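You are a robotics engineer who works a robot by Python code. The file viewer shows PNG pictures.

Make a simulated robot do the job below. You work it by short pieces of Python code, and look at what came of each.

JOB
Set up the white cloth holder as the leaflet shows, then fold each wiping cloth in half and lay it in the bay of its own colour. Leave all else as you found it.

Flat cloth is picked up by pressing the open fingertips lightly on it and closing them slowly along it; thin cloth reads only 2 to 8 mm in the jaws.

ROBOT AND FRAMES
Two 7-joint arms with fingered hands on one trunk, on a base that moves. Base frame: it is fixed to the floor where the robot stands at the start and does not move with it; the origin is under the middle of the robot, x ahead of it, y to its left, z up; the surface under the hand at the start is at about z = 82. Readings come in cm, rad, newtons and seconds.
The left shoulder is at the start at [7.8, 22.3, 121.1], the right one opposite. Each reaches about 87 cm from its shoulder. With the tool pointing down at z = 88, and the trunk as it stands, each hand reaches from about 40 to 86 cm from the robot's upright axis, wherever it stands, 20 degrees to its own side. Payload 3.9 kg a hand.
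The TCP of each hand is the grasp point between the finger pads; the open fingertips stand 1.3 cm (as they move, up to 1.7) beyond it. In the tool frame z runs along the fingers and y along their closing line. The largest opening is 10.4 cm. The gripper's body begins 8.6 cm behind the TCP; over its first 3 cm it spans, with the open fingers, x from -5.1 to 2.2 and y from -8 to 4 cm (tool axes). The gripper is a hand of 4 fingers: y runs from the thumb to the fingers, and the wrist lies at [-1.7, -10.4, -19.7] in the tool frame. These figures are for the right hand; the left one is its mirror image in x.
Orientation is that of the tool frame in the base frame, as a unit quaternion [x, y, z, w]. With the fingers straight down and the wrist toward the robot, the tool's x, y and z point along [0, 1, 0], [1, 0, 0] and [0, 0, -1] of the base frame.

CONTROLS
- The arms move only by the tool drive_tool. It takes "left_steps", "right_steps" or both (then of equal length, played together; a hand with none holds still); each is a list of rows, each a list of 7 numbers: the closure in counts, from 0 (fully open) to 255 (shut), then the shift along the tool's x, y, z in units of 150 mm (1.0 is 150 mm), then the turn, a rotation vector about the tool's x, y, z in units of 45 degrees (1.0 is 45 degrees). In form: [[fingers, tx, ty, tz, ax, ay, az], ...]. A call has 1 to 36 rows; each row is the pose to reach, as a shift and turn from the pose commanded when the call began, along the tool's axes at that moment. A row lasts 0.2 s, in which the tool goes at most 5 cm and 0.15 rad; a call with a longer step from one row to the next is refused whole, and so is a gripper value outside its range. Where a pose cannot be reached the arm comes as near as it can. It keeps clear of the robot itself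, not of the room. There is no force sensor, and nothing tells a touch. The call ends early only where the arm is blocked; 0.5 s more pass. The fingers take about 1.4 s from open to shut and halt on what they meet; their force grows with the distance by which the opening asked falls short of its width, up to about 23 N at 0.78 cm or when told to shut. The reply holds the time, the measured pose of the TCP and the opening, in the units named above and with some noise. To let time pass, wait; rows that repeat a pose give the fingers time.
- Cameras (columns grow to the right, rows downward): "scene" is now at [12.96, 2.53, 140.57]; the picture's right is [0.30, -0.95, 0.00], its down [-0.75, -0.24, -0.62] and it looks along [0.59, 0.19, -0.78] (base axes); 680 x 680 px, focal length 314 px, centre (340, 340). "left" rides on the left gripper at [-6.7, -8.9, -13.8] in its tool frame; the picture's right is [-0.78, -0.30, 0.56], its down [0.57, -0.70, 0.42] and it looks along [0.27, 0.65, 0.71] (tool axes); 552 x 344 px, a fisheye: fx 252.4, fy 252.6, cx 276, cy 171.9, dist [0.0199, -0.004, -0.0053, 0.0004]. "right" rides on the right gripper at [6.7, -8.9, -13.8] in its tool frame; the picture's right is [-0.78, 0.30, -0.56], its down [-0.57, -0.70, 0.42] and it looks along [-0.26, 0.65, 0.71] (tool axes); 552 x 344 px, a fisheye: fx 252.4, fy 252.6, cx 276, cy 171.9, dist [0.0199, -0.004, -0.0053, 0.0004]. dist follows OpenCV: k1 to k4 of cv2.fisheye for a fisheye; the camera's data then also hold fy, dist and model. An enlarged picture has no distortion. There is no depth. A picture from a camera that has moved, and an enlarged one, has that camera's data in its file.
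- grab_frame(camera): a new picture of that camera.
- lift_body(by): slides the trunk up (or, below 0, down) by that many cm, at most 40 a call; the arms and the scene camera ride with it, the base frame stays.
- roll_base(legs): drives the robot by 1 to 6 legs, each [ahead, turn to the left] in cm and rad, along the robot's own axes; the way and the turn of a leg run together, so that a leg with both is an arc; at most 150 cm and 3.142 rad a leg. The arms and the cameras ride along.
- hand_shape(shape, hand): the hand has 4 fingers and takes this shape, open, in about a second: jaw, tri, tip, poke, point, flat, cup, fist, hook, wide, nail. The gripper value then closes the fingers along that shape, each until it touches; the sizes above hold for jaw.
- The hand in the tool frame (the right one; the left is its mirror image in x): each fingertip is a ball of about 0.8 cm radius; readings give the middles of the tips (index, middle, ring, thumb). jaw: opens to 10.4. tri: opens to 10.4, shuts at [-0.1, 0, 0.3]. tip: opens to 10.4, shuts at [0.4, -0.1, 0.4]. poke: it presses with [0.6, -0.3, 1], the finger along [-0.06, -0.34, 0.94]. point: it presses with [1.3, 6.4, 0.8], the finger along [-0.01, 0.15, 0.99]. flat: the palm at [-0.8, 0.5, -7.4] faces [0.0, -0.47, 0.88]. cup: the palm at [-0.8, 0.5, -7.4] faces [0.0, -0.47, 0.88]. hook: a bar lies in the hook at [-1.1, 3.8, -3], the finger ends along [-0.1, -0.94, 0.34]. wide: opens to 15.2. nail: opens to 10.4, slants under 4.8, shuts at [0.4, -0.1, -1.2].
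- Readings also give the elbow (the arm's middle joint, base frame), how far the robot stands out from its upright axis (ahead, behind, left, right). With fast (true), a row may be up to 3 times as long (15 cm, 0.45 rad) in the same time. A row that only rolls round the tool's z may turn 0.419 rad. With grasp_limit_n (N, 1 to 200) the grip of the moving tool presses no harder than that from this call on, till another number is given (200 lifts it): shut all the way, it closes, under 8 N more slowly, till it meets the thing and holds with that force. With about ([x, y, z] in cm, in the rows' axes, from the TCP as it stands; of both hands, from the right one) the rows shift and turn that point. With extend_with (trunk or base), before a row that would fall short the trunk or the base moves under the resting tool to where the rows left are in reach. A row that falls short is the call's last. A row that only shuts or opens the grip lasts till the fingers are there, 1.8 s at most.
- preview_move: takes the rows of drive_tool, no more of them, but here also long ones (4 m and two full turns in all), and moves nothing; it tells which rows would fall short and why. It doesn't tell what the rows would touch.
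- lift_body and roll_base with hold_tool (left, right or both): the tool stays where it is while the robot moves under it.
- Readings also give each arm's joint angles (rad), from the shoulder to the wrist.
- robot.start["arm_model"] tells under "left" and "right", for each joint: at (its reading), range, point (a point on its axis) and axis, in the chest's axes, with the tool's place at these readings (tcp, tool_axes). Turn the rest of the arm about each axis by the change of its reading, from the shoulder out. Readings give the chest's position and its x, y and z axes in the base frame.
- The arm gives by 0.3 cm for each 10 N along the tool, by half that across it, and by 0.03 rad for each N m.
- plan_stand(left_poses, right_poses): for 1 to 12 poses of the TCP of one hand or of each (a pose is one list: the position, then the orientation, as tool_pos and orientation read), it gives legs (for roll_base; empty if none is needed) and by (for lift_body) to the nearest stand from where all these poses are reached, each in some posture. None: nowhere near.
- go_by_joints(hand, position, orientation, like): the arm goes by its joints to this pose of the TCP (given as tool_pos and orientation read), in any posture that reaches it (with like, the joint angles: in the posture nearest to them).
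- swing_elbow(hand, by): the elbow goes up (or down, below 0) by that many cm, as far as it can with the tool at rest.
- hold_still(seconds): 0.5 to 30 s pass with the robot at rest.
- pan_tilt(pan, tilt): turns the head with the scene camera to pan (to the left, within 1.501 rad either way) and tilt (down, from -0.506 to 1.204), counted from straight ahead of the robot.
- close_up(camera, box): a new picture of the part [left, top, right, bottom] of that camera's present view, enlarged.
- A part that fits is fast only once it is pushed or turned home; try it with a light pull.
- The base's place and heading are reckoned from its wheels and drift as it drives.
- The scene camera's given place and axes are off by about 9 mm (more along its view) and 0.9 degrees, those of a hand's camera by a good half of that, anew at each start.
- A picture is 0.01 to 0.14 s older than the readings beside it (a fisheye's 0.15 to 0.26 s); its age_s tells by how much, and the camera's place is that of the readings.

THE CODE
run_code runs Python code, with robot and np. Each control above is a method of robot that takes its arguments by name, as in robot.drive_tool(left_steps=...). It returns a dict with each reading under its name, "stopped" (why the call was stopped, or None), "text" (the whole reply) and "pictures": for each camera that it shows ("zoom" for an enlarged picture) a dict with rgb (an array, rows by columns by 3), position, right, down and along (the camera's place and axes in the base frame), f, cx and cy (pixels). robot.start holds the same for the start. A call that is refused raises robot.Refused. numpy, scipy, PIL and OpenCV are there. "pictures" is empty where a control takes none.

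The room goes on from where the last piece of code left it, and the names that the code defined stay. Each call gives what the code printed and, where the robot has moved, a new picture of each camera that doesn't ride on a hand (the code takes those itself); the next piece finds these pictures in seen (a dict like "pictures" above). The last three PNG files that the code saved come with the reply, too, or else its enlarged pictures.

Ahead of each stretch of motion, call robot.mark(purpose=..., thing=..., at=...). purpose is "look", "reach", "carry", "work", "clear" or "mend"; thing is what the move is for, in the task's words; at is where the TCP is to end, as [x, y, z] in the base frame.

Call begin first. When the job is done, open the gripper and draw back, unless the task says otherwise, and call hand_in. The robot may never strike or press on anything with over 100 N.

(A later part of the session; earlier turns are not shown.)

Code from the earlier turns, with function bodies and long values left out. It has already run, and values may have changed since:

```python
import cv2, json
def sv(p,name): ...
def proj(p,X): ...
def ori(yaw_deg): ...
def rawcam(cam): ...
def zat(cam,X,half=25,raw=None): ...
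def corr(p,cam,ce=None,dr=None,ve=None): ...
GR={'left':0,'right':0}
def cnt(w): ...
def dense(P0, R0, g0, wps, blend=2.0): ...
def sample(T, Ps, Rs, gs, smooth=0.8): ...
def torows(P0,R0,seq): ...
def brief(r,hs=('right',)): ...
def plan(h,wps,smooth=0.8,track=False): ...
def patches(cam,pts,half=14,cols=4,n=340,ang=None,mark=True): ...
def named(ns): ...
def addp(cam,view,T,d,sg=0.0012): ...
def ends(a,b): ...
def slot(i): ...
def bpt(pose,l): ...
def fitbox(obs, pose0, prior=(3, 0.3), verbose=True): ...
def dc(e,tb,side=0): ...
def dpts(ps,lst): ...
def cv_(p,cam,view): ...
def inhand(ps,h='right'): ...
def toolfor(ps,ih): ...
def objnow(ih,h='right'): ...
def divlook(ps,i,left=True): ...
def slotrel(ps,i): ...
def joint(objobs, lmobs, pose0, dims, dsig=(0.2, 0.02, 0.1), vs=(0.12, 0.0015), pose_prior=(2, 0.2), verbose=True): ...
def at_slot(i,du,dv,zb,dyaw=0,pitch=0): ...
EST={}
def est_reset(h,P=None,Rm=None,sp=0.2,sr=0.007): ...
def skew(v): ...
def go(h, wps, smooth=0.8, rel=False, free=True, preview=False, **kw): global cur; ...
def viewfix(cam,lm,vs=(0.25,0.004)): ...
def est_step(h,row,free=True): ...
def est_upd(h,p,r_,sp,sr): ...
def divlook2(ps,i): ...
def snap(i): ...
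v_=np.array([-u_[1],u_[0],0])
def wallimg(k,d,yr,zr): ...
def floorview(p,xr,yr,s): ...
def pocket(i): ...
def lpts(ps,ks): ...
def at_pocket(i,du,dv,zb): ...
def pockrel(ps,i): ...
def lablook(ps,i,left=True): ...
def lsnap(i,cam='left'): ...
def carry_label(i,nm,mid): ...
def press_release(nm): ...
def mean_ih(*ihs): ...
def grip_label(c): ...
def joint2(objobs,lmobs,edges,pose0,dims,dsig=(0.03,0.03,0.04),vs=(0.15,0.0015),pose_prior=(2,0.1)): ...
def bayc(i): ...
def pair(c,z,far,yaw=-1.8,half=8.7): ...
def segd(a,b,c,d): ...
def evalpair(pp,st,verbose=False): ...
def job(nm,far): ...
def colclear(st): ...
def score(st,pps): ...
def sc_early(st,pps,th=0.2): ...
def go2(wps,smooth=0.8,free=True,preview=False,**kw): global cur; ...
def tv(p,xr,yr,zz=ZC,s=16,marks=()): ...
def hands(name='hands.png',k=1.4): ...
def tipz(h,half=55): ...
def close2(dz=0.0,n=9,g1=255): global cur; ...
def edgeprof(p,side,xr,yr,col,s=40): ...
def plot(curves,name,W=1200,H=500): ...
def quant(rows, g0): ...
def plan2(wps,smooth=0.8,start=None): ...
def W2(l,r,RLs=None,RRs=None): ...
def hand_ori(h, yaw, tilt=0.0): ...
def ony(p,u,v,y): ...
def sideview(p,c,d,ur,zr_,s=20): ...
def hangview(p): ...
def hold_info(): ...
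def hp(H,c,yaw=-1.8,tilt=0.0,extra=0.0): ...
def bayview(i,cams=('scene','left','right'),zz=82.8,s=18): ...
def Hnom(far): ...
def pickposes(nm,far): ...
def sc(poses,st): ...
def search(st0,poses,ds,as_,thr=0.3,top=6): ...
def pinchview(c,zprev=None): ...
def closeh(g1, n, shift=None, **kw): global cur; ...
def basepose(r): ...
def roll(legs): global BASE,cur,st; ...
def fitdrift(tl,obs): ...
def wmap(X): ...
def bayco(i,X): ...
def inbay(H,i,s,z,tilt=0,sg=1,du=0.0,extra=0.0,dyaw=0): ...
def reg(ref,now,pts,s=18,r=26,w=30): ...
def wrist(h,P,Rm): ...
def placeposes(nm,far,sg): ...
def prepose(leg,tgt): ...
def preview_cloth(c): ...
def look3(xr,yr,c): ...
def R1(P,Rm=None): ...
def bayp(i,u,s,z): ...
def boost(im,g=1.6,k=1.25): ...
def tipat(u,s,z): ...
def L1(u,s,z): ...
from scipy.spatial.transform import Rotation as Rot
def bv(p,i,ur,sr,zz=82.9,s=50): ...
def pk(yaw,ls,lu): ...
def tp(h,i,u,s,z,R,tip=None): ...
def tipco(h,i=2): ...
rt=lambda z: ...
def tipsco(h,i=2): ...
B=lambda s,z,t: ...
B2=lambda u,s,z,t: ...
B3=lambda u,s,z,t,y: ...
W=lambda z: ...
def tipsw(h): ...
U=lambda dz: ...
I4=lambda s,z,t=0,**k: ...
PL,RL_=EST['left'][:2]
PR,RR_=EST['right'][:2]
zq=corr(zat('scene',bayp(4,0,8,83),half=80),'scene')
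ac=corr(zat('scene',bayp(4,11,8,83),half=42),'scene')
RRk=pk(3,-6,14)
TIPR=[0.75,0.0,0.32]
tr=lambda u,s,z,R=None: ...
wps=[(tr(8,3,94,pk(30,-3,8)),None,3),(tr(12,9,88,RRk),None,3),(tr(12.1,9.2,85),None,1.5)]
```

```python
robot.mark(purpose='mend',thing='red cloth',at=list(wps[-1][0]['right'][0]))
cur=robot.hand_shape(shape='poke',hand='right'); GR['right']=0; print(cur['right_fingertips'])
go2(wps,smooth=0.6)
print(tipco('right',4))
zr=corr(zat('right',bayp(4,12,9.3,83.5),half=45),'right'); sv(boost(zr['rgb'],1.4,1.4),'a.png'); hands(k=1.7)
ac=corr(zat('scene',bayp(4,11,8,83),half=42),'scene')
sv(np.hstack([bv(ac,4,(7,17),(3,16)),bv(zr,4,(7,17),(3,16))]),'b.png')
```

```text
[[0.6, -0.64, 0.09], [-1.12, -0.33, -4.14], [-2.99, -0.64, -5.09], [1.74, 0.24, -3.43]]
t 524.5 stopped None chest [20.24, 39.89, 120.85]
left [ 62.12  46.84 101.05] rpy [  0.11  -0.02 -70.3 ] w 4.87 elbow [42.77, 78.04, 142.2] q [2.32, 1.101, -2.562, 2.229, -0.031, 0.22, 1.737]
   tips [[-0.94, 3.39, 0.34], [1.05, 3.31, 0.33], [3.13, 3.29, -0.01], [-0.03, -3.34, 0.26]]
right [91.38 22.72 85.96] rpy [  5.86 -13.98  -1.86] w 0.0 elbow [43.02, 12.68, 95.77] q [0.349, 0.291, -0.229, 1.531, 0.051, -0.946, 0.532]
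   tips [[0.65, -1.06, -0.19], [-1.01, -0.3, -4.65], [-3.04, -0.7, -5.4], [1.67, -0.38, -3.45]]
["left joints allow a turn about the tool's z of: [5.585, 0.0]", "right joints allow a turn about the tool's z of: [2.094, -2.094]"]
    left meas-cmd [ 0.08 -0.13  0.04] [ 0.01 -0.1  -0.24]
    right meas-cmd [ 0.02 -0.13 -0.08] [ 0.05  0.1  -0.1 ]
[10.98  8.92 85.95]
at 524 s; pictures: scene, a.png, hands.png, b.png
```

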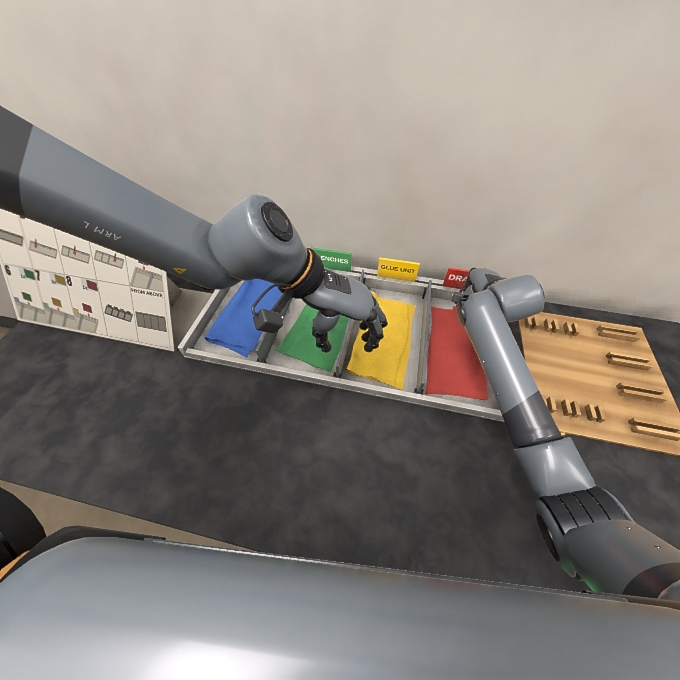

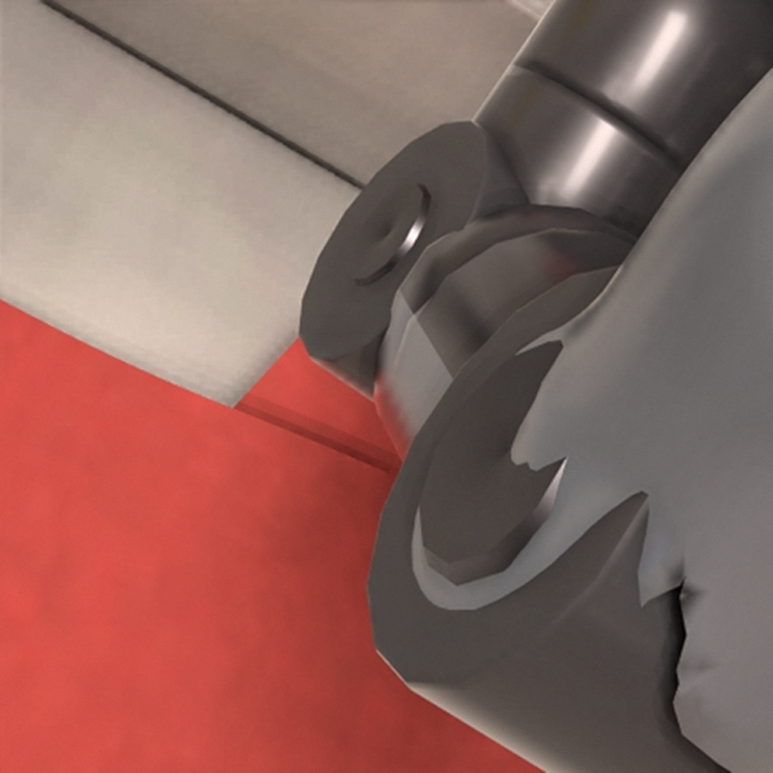

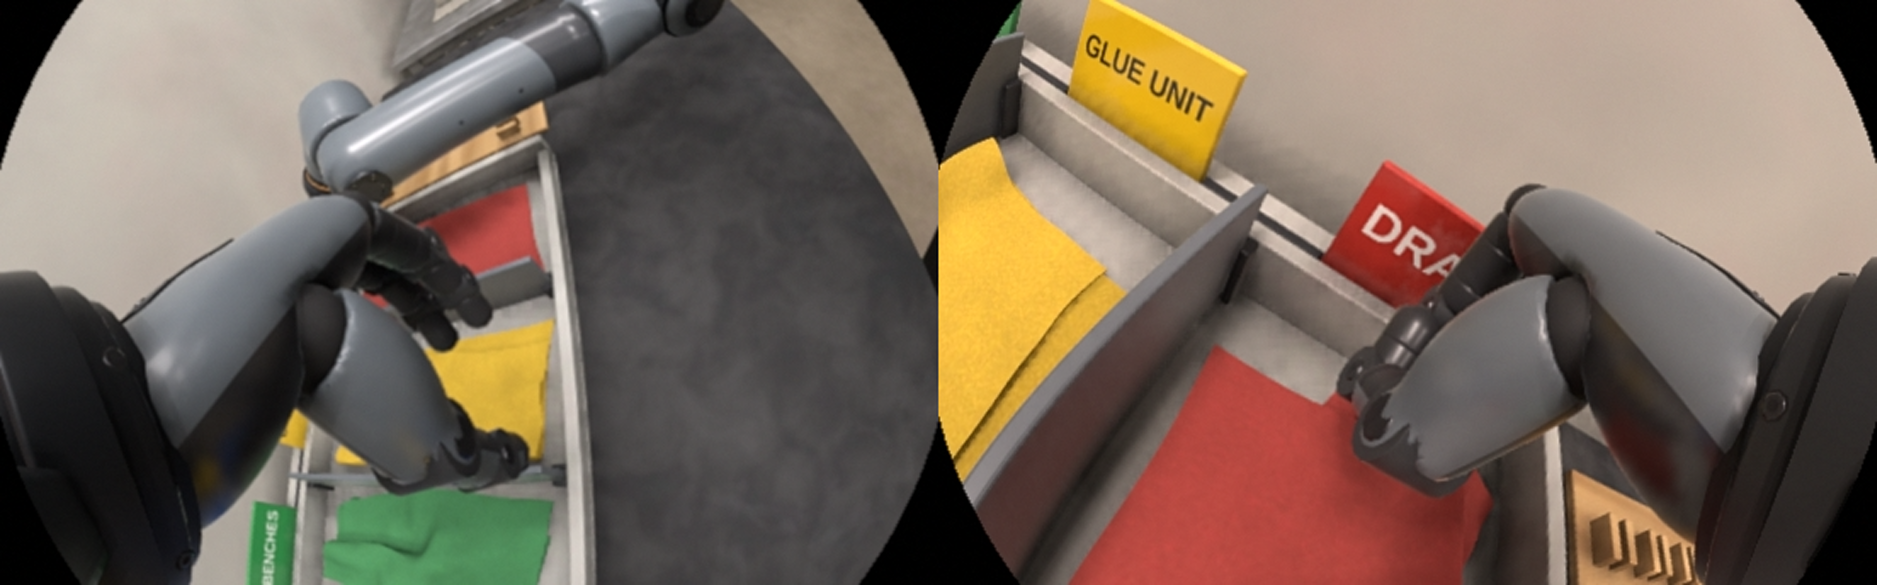

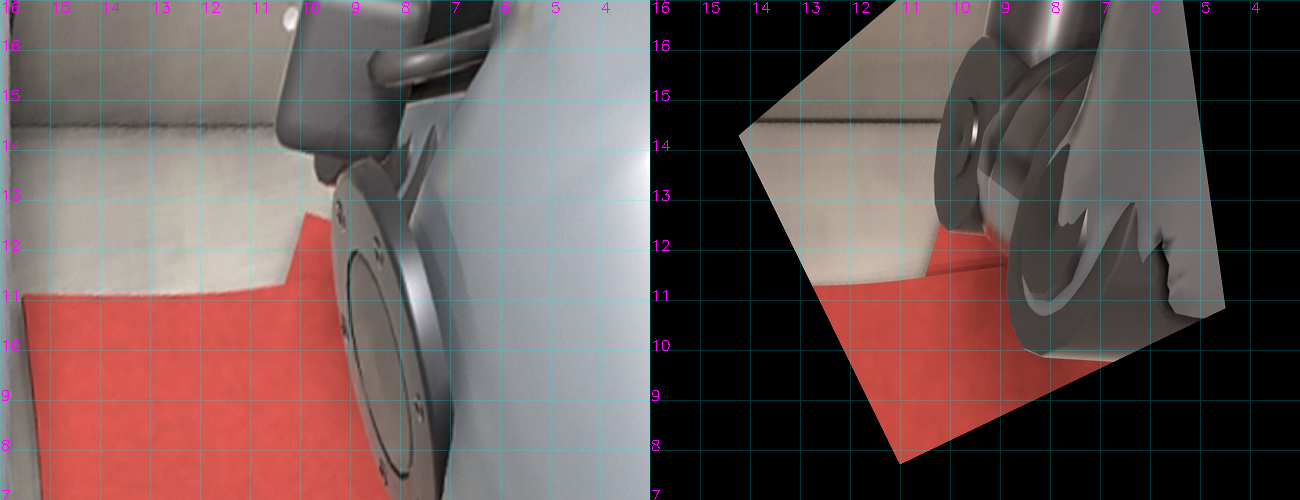

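```python
RRk=pk(3,-3,-25); TIPR=[1.3,6.28,0.0]
wps=[(tr(12.0,9.1,86.5),None,1.5)]
robot.mark(purpose='mend',thing='red cloth',at=list(wps[-1][0]['right'][0]))
seq=go2(wps,preview=True)
go2(wps,smooth=0.5)
cur=robot.hand_shape(shape='point',hand='right'); GR['right']=0; print(cur['right_fingertips'],tipco('right',4))
zr=corr(zat('right',bayp(4,12,9.3,83.5),half=45),'right'); sv(boost(zr['rgb'],1.4,1.4),'a.png'); hands(k=1.7)
ac=corr(zat('scene',bayp(4,11,8,83),half=42),'scene')
sv(np.hstack([bv(ac,4,(7,17),(3,16)),bv(zr,4,(7,17),(3,16))]),'b.png')
```

```text
9 every row is in reach
left fingertips at the last pose, as now bent (base frame): [[62.3, 43.6, 100.7], [64.3, 44.3, 100.7], [66.2, 45.0, 101.1], [60.9, 50.3, 100.8]]
right fingertips at the last pose, as now bent (base frame): [[84.7, 22.7, 90.5], [87.3, 20.7, 94.1], [87.3, 18.7, 94.8], [86.9, 23.6, 93.3]]
t 526.6 stopped None chest [20.24, 39.9, 120.85]
left [ 62.12  46.84 101.06] rpy [  0.11  -0.02 -70.3 ] w 4.87 elbow [42.77, 78.04, 142.2] q [2.32, 1.101, -2.562, 2.229, -0.031, 0.22, 1.737]
   tips [[-0.94, 3.39, 0.34], [1.05, 3.31, 0.33], [3.13, 3.29, -0.01], [-0.03, -3.34, 0.26]]
right [85.6  22.11 89.84] rpy [ 3.8  24.56  1.08] w 0.0 elbow [51.13, 13.67, 101.64] q [0.677, 0.344, -0.171, 1.356, 0.445, -1.723, 0.401]
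   tips [[0.52, -1.07, -0.07], [-1.01, -0.3, -4.65], [-3.04, -0.7, -5.4], [1.67, -0.38, -3.45]]
["left joints allow a turn about the tool's z of: [5.585, 0.0]", "right joints allow a turn about the tool's z of: [1.396, -1.222]"]
    left meas-cmd [ 0.06 -0.11  0.05] [ 0.01 -0.1  -0.21]
    right meas-cmd [-0.03 -0.   -0.02] [-0.18 -0.31 -0.09]
[[1.26, 6.54, -0.09], [-1.08, -0.76, -5.4], [-3.02, -0.97, -5.87], [2.03, 3.18, -2.65]] [12.26  9.1  87.24]
at 528 s; pictures: scene, a.png, hands.png, b.png
```

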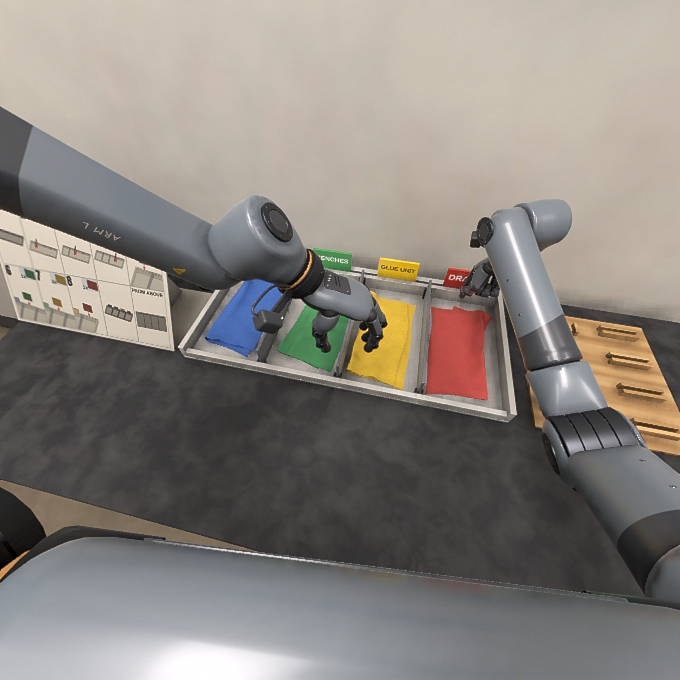

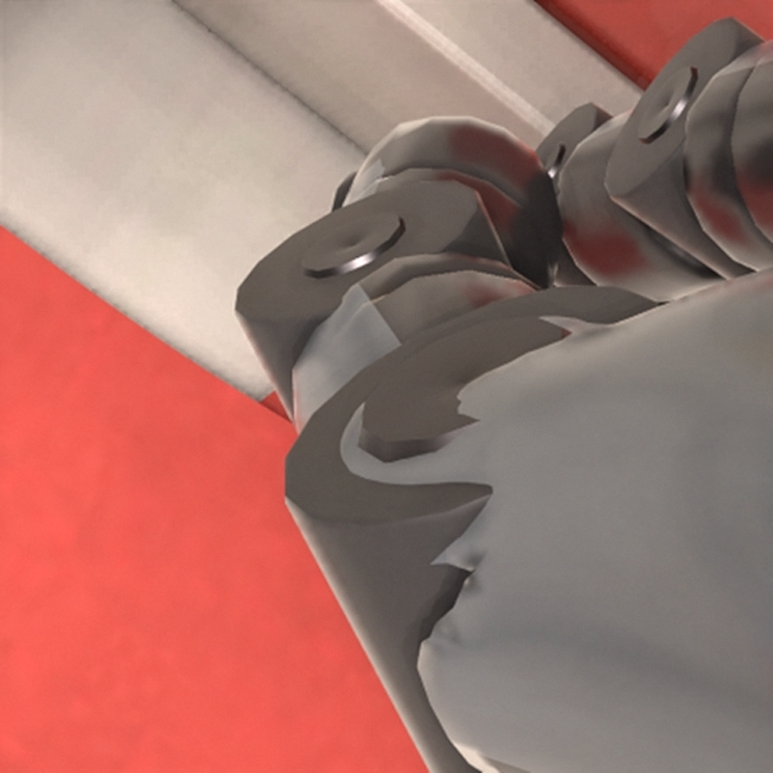

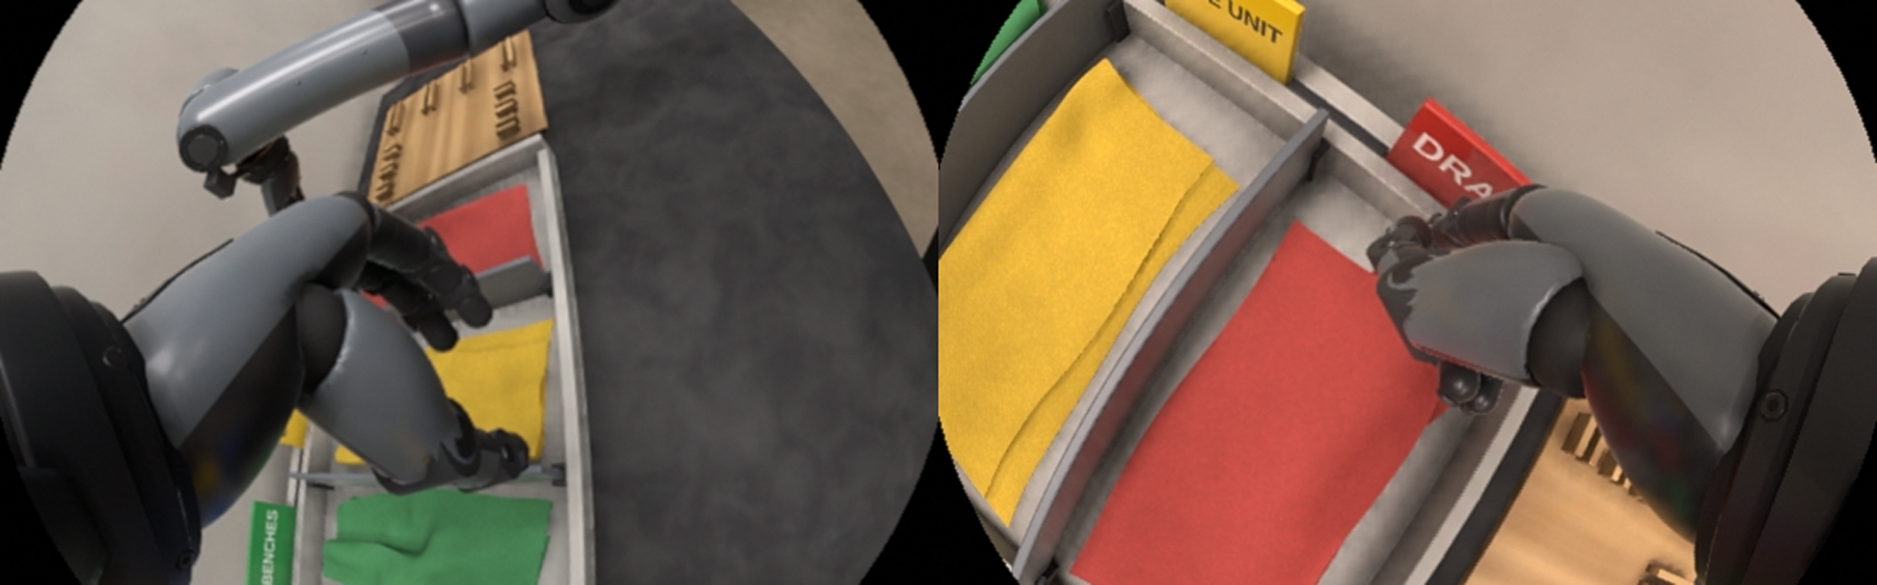

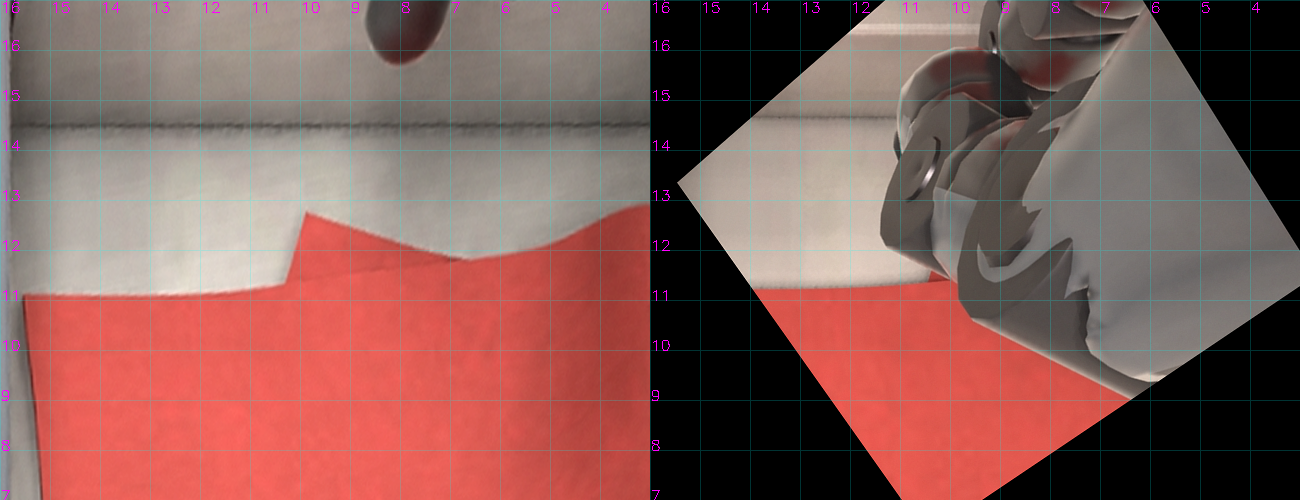

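```python
TIPR=list(cur['right_fingertips'][0])
go2([(tr(12.1,9.1,83.4),None,1.2)],smooth=0.3)
print(tipco('right',4))
ac=corr(zat('scene',bayp(4,12,9,83.5),half=18),'scene')
im=boost(ac['rgb'],1.3,1).copy()
Rm=Rot.from_quat(cur['right_orientation']).as_matrix(); T=np.array(cur['right_tool_pos'])+Rm@np.array(cur['right_fingertips'][0])
q=proj(ac,T[None])[0]; rr=np.linalg.norm(proj(ac,(T+0.8*v_)[None])[0]-q); cv2.circle(im,(int(q[0]),int(q[1])),int(rr),(0,255,0),1)
q2=proj(ac,np.array([[T[0],T[1],82.9]]))[0]; cv2.drawMarker(im,(int(q2[0]),int(q2[1])),(0,0,255),0,16,2)
sv(im,'a.png')
```

```text
t 529.9 stopped None chest [20.25, 39.9, 120.85]
left [ 62.1   46.94 100.95] rpy [  0.11  -0.02 -70.3 ] w 4.87 elbow [42.77, 78.04, 142.2] q [2.318, 1.103, -2.564, 2.231, -0.033, 0.218, 1.735]
   tips [[-0.94, 3.39, 0.34], [1.05, 3.31, 0.33], [3.13, 3.29, -0.01], [-0.03, -3.34, 0.26]]
right [85.55 22.23 86.79] rpy [ 4.1  24.74  0.9 ] w 9.61 elbow [50.61, 13.7, 100.72] q [0.644, 0.33, -0.188, 1.323, 0.433, -1.66, 0.396]
   tips [[1.32, 6.22, 0.0], [-1.11, -0.7, -5.58], [-2.99, -1.0, -6.21], [1.86, 3.06, -2.58]]
["left joints allow a turn about the tool's z of: [5.585, 0.0]", "right joints allow a turn about the tool's z of: [1.396, -1.222]"]
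    left meas-cmd [ 0.02  0.   -0.07] [ 0.   -0.09 -0.18]
    right meas-cmd [0.09 0.08 0.  ] [ 0.09 -0.13 -0.39]
[11.88  9.2  84.27]
at 530 s; pictures: scene, a.png
```

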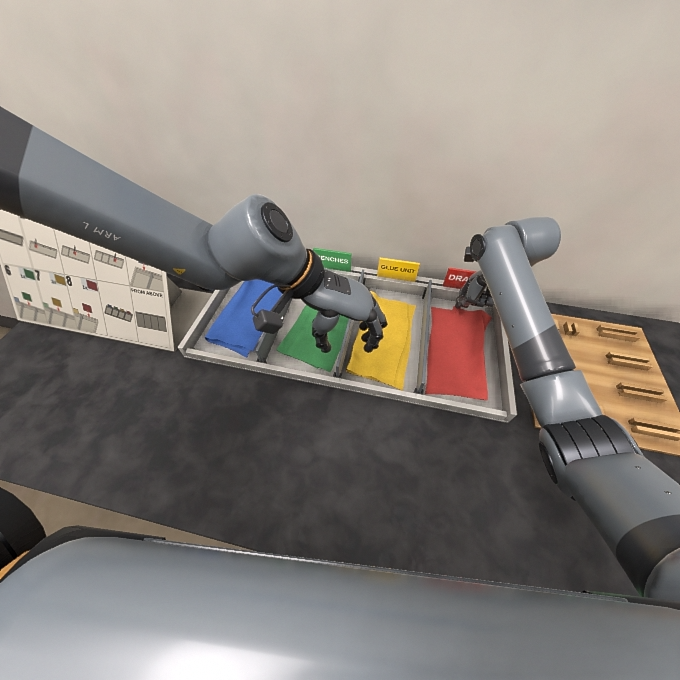

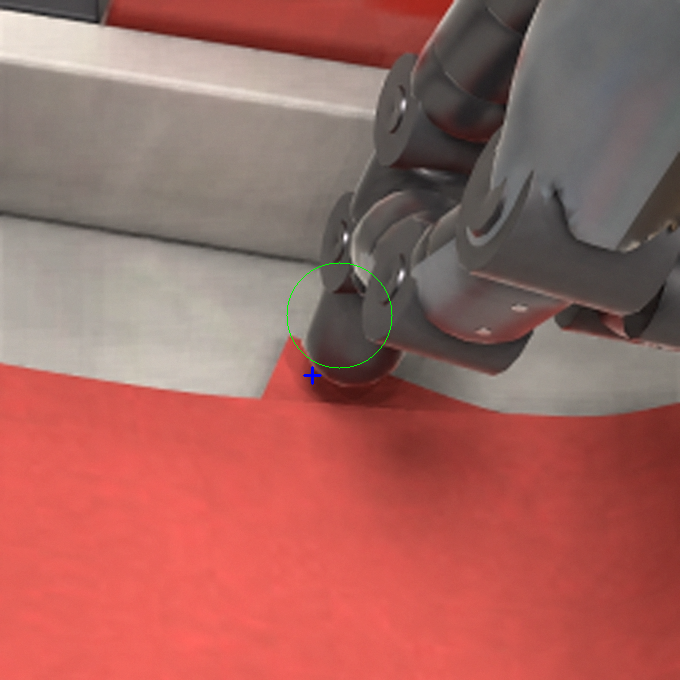

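```python
TIPR=list(cur['right_fingertips'][0])
robot.mark(purpose='mend',thing='red cloth',at=list(tr(12.25,11.3,82.5)['right'][0]))
go2([(tr(12.25,9.2,83.1),None,0.5),(tr(12.25,9.2,82.5),None,0.5),(tr(12.25,9.2,82.5),None,0.5,1),(tr(12.25,11.3,82.5),None,0.5)],smooth=0.2,free=False)
def tipview(half=36):
    ac=corr(zat('scene',bayp(4,11,9,83.5),half=half),'scene')
    sv(boost(ac['rgb'],1.3,1.2),'a.png'); sv(bayview(4),'bay.png')
print(tipco('right',4)); tipview()
```

```text
t 532.0 stopped None chest [20.21, 39.92, 120.85]
left [ 62.07  46.96 100.96] rpy [  0.11  -0.02 -70.3 ] w 4.87 elbow [42.77, 78.04, 142.2] q [2.318, 1.103, -2.564, 2.231, -0.033, 0.218, 1.735]
   tips [[-0.94, 3.39, 0.34], [1.05, 3.31, 0.33], [3.13, 3.29, -0.01], [-0.03, -3.34, 0.26]]
right [86.21 24.11 86.02] rpy [ 4.02 24.48  0.96] w 0.01 elbow [50.87, 14.86, 101.0] q [0.667, 0.3, -0.216, 1.276, 0.415, -1.623, 0.419]
   tips [[1.3, 6.31, -0.06], [-1.11, -0.7, -5.58], [-2.99, -1.0, -6.21], [1.86, 3.06, -2.58]]
["left joints allow a turn about the tool's z of: [5.585, 0.0]", "right joints allow a turn about the tool's z of: [1.222, -1.047]"]
    left meas-cmd [-0.01  0.02 -0.05] [ 0.01 -0.08 -0.16]
    right meas-cmd [ 0.21 -0.17  0.19] [ 0.02 -0.39 -0.3 ]
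[12.59 11.09 83.54]
at 532 s; pictures: scene, a.png, bay.png
```

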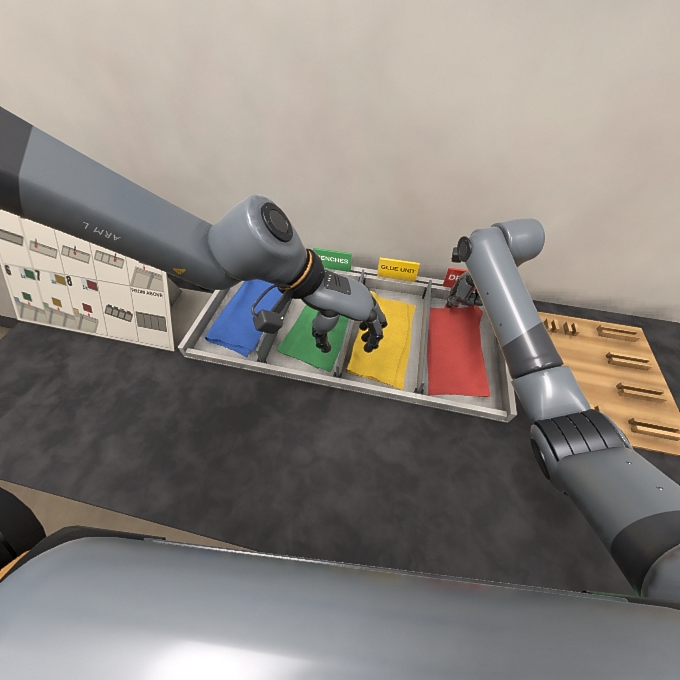

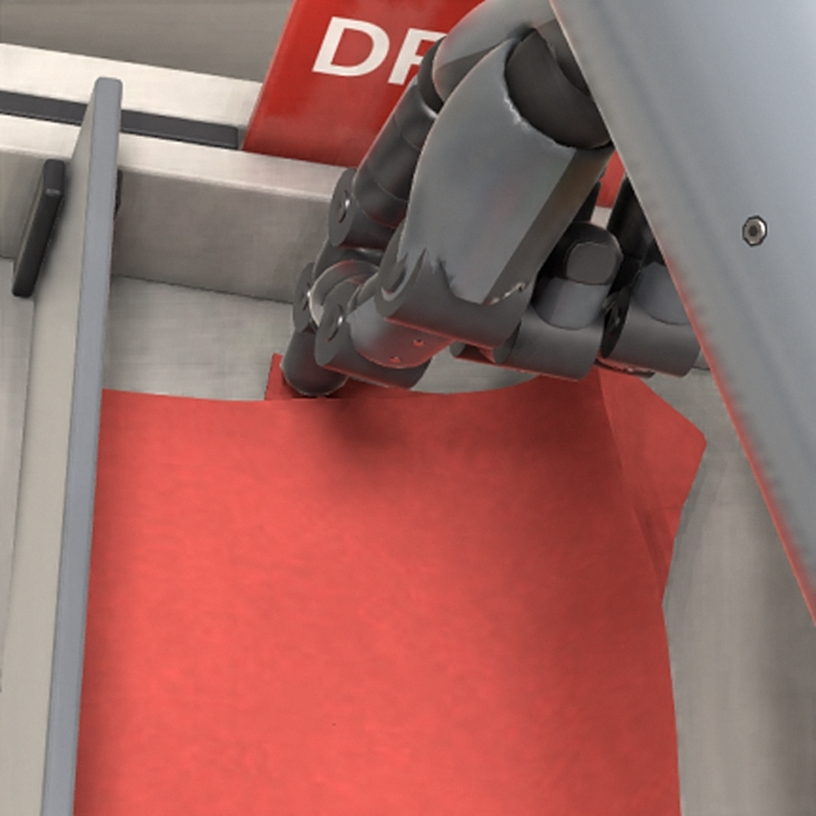

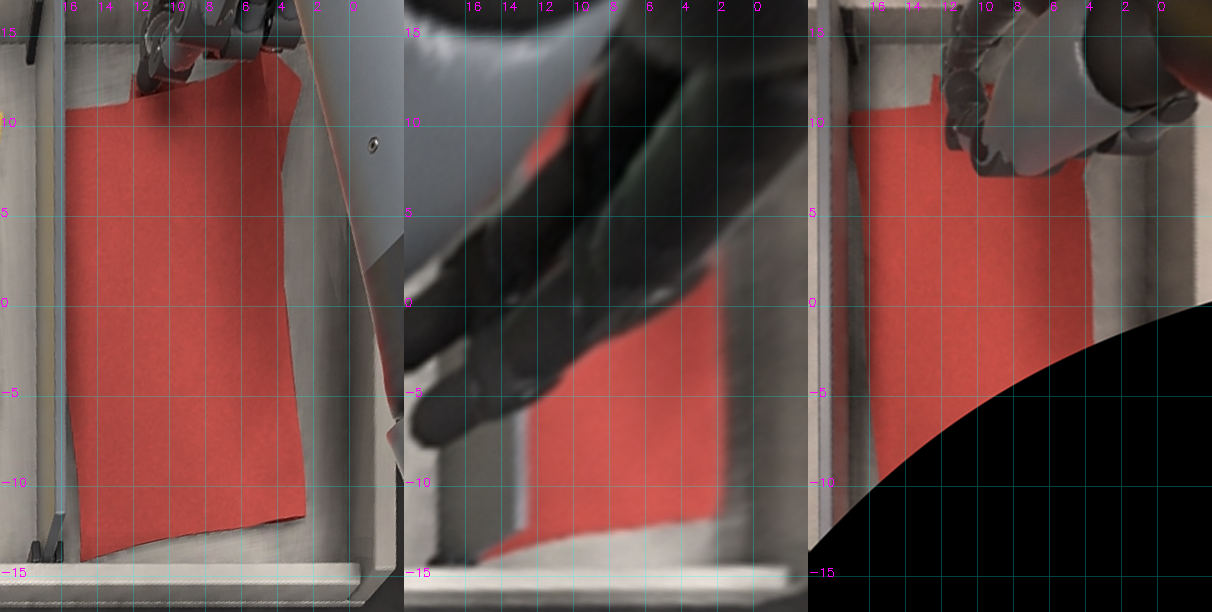

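```python
robot.mark(purpose='mend',thing='red cloth',at=list(tr(12.1,13.9,82.5)['right'][0]))
go2([(tr(12.1,13.9,82.5),None,0.45)],smooth=0.2,free=False)
print(tipco('right',4)); tipview(); hands(k=1.7)
```

```text
t 533.7 stopped None chest [20.17, 39.91, 120.86]
left [ 62.04  46.94 100.98] rpy [  0.23  -0.04 -70.3 ] w 4.87 elbow [42.77, 78.04, 142.2] q [2.318, 1.103, -2.564, 2.231, -0.033, 0.218, 1.735]
   tips [[-0.94, 3.39, 0.34], [1.05, 3.31, 0.33], [3.13, 3.29, -0.01], [-0.03, -3.34, 0.26]]
right [85.96 26.85 85.97] rpy [ 4.04 24.3   1.04] w 0.01 elbow [51.03, 16.06, 101.16] q [0.681, 0.264, -0.244, 1.271, 0.393, -1.621, 0.459]
   tips [[1.3, 6.31, -0.06], [-1.11, -0.7, -5.58], [-2.99, -1.0, -6.21], [1.86, 3.06, -2.58]]
["left joints allow a turn about the tool's z of: [5.585, 0.0]", "right joints allow a turn about the tool's z of: [1.222, -1.222]"]
    left meas-cmd [-0.04  0.   -0.03] [ 0.03 -0.19 -0.16]
    right meas-cmd [ 0.02 -0.04  0.14] [ 0.04 -0.56 -0.23]
[12.26 13.83 83.51]
at 534 s; pictures: scene, a.png, bay.png, hands.png
```

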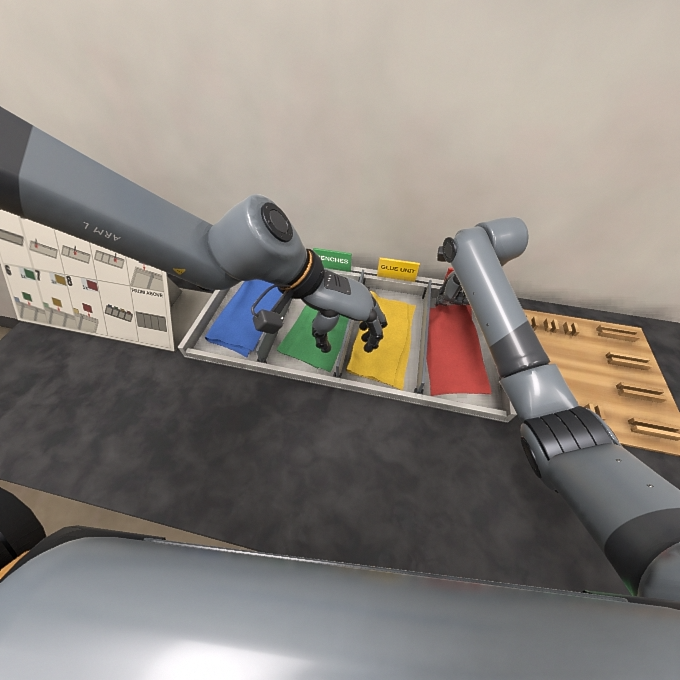

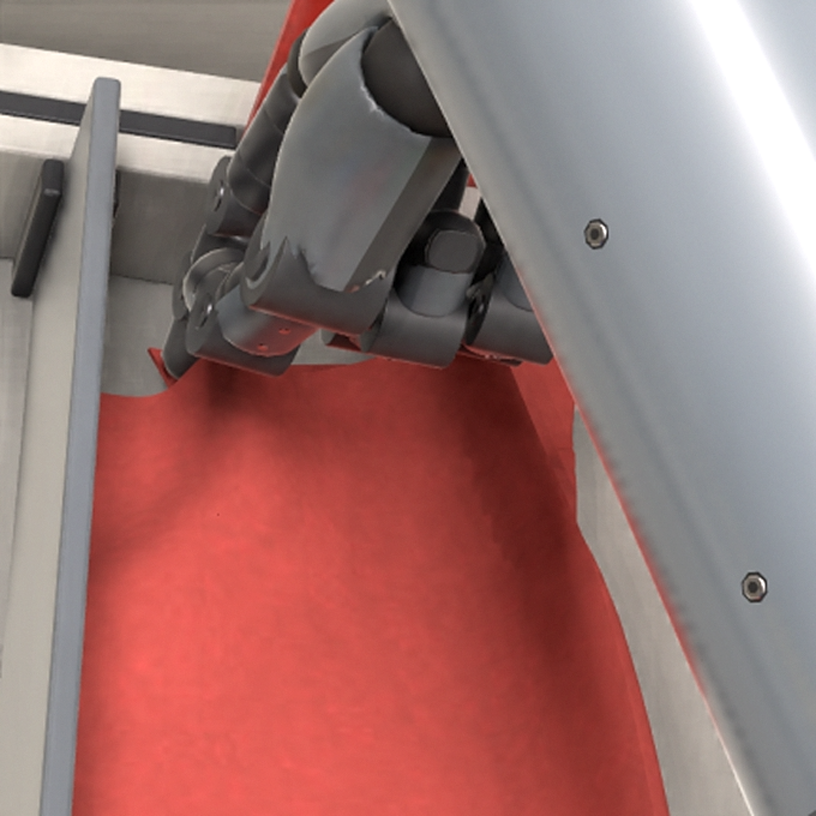

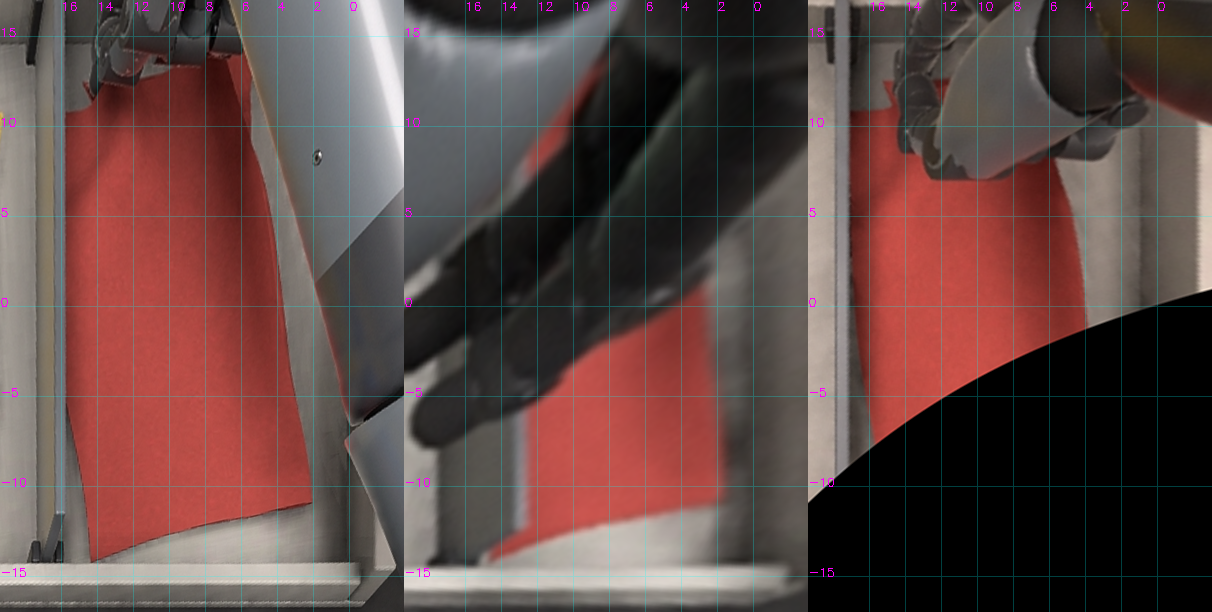

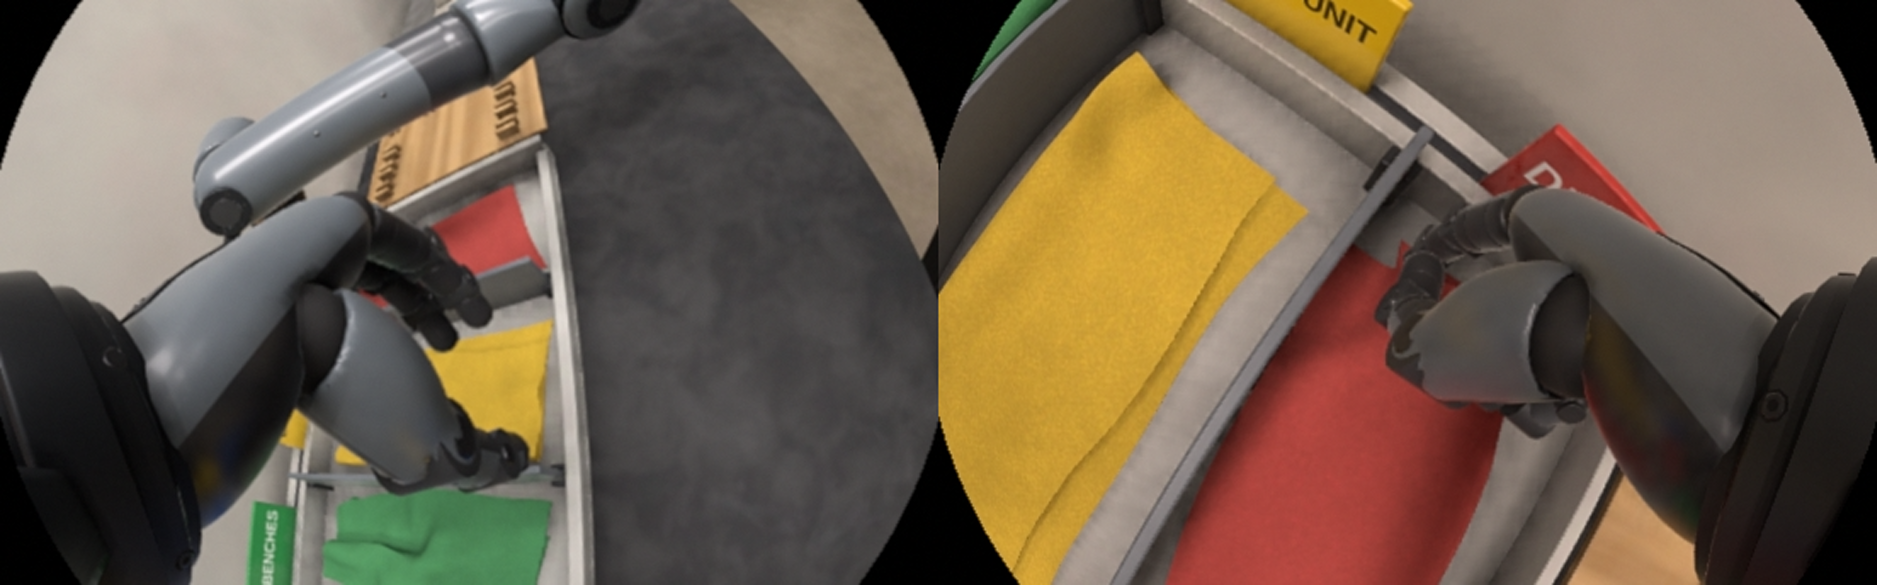

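```python
robot.mark(purpose='mend',thing='red cloth',at=[86,14,96])
go2([(tr(12.5,13.9,85.5),None,1.0),(tr(12.3,12.5,90),None,2.0),({'right':(np.array([88,13,96.]),ori(55))},None,3.5)],smooth=0.5)
zq=corr(zat('scene',bayp(4,3,8,83),half=70),'scene'); sv(zq,'z.png'); hands(k=1.7); sv(bayview(4),'bay.png')
```

```text
t 537.4 stopped None chest [20.24, 39.91, 120.85]
left [ 62.09  46.95 100.96] rpy [  0.11  -0.02 -70.3 ] w 4.87 elbow [42.77, 78.04, 142.2] q [2.318, 1.103, -2.564, 2.231, -0.033, 0.218, 1.735]
   tips [[-0.94, 3.39, 0.34], [1.05, 3.31, 0.33], [3.13, 3.29, -0.01], [-0.03, -3.34, 0.26]]
right [87.95 12.88 95.98] rpy [ 0.07 -0.22 54.83] w 0.01 elbow [50.49, 6.61, 104.15] q [0.632, 0.571, 0.08, 1.403, 1.002, -1.604, -0.71]
   tips [[1.3, 6.31, -0.06], [-1.11, -0.7, -5.58], [-2.99, -1.0, -6.21], [1.86, 3.06, -2.58]]
["left joints allow a turn about the tool's z of: [5.585, 0.0]", "right joints allow a turn about the tool's z of: [3.142, -0.873]"]
    left meas-cmd [ 0.01  0.01 -0.05] [ 0.01 -0.08 -0.16]
    right meas-cmd [-0.05 -0.12 -0.02] [ 0.22 -0.07 -0.17]
at 537 s; pictures: scene, z.png, hands.png, bay.png
```

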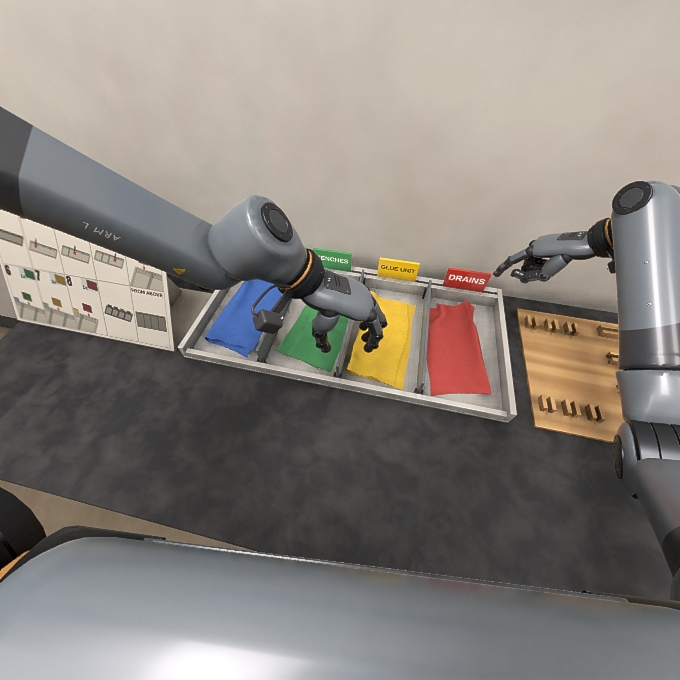

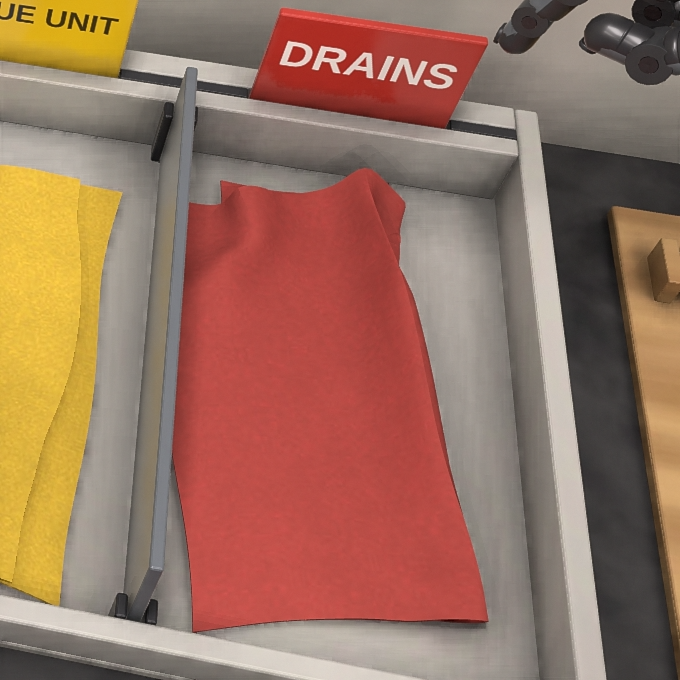

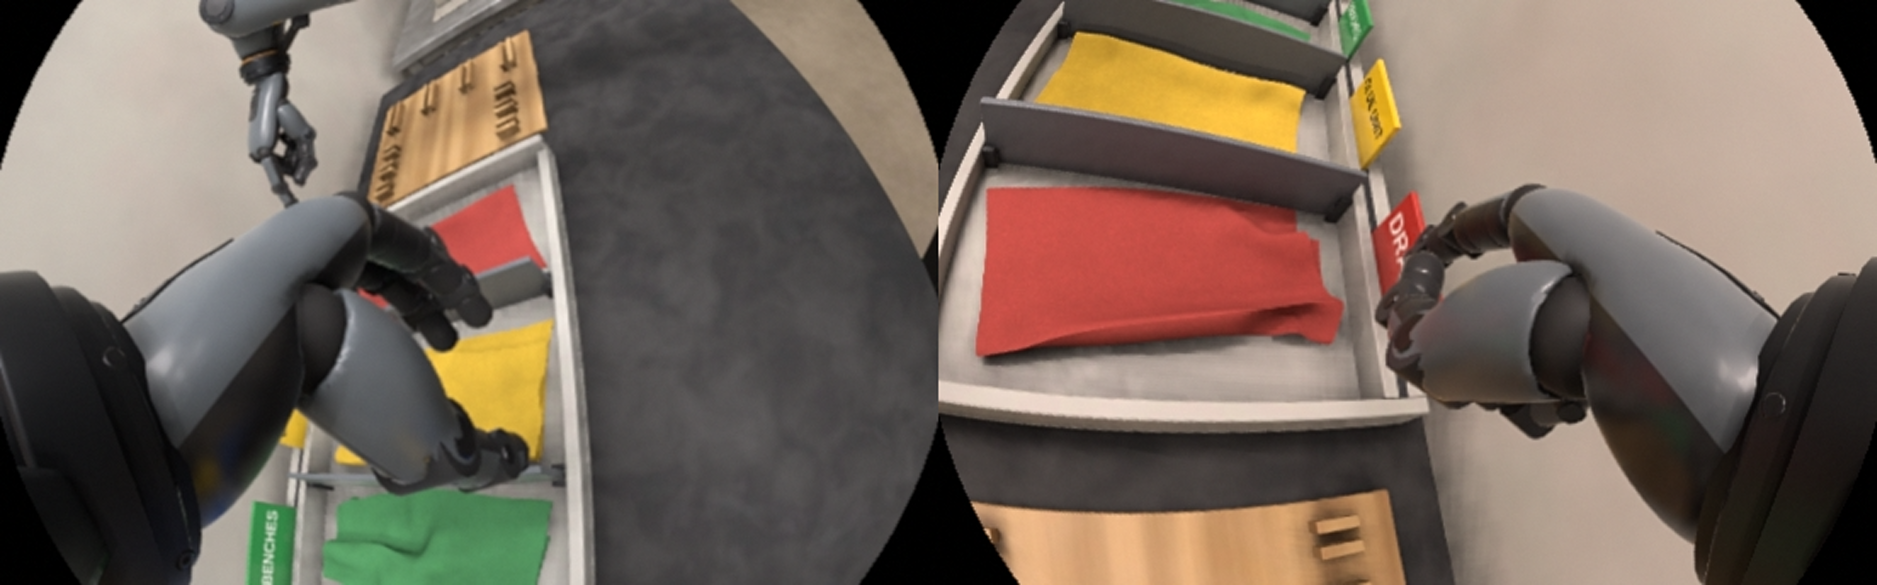

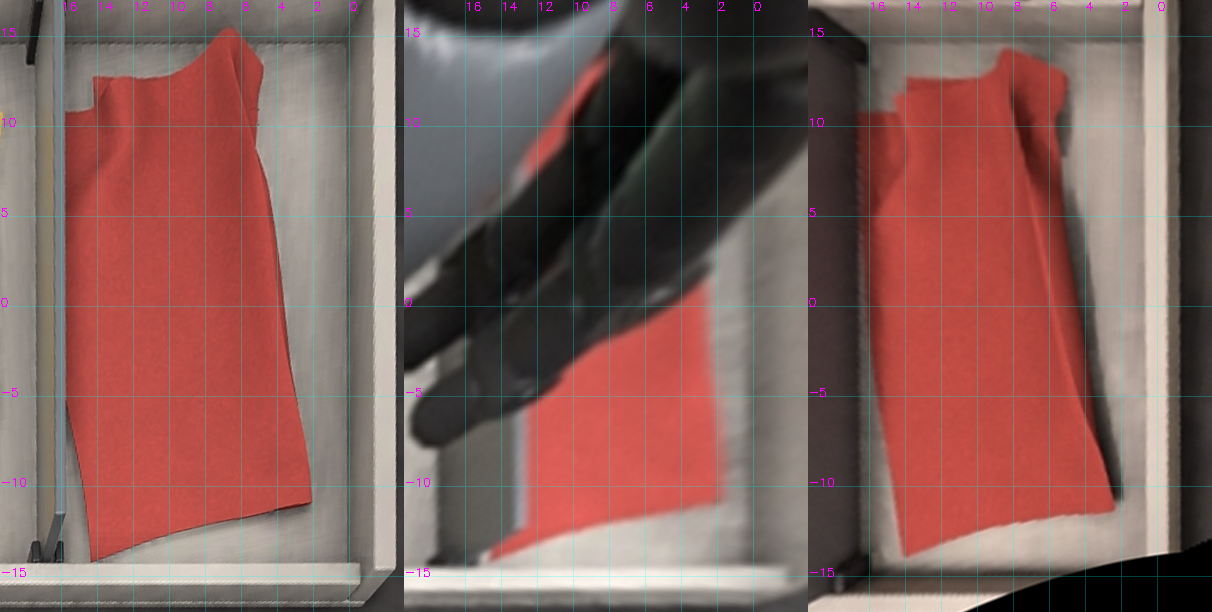

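```python
a=zat('scene',bayp(4,-11,9,83),half=38); b=zat('right',bayp(4,-11,9,83),half=50); c=zat('right',bayp(4,10,9,83),half=55)
def st_(im):
    f=im.astype(np.float32); r=f[...,0]; m=(f[...,0]-f[...,1])>50
    lo,hi=np.percentile(r[m],[1,99.8]); g=np.clip((cv2.GaussianBlur(r,(0,0),2)-lo)/(hi-lo),0,1)*255
    return np.where(m[...,None],g[...,None].repeat(3,2),f*[0.4,0.6,1]).astype(np.uint8)
sv(np.hstack([a['rgb'],st_(a['rgb'])]),'a.png'); sv(np.hstack([boost(b['rgb'],1.2,1.3),boost(c['rgb'],1.2,1.3)]),'b.png')
```

```text
at 537 s; pictures: a.png, b.png
```

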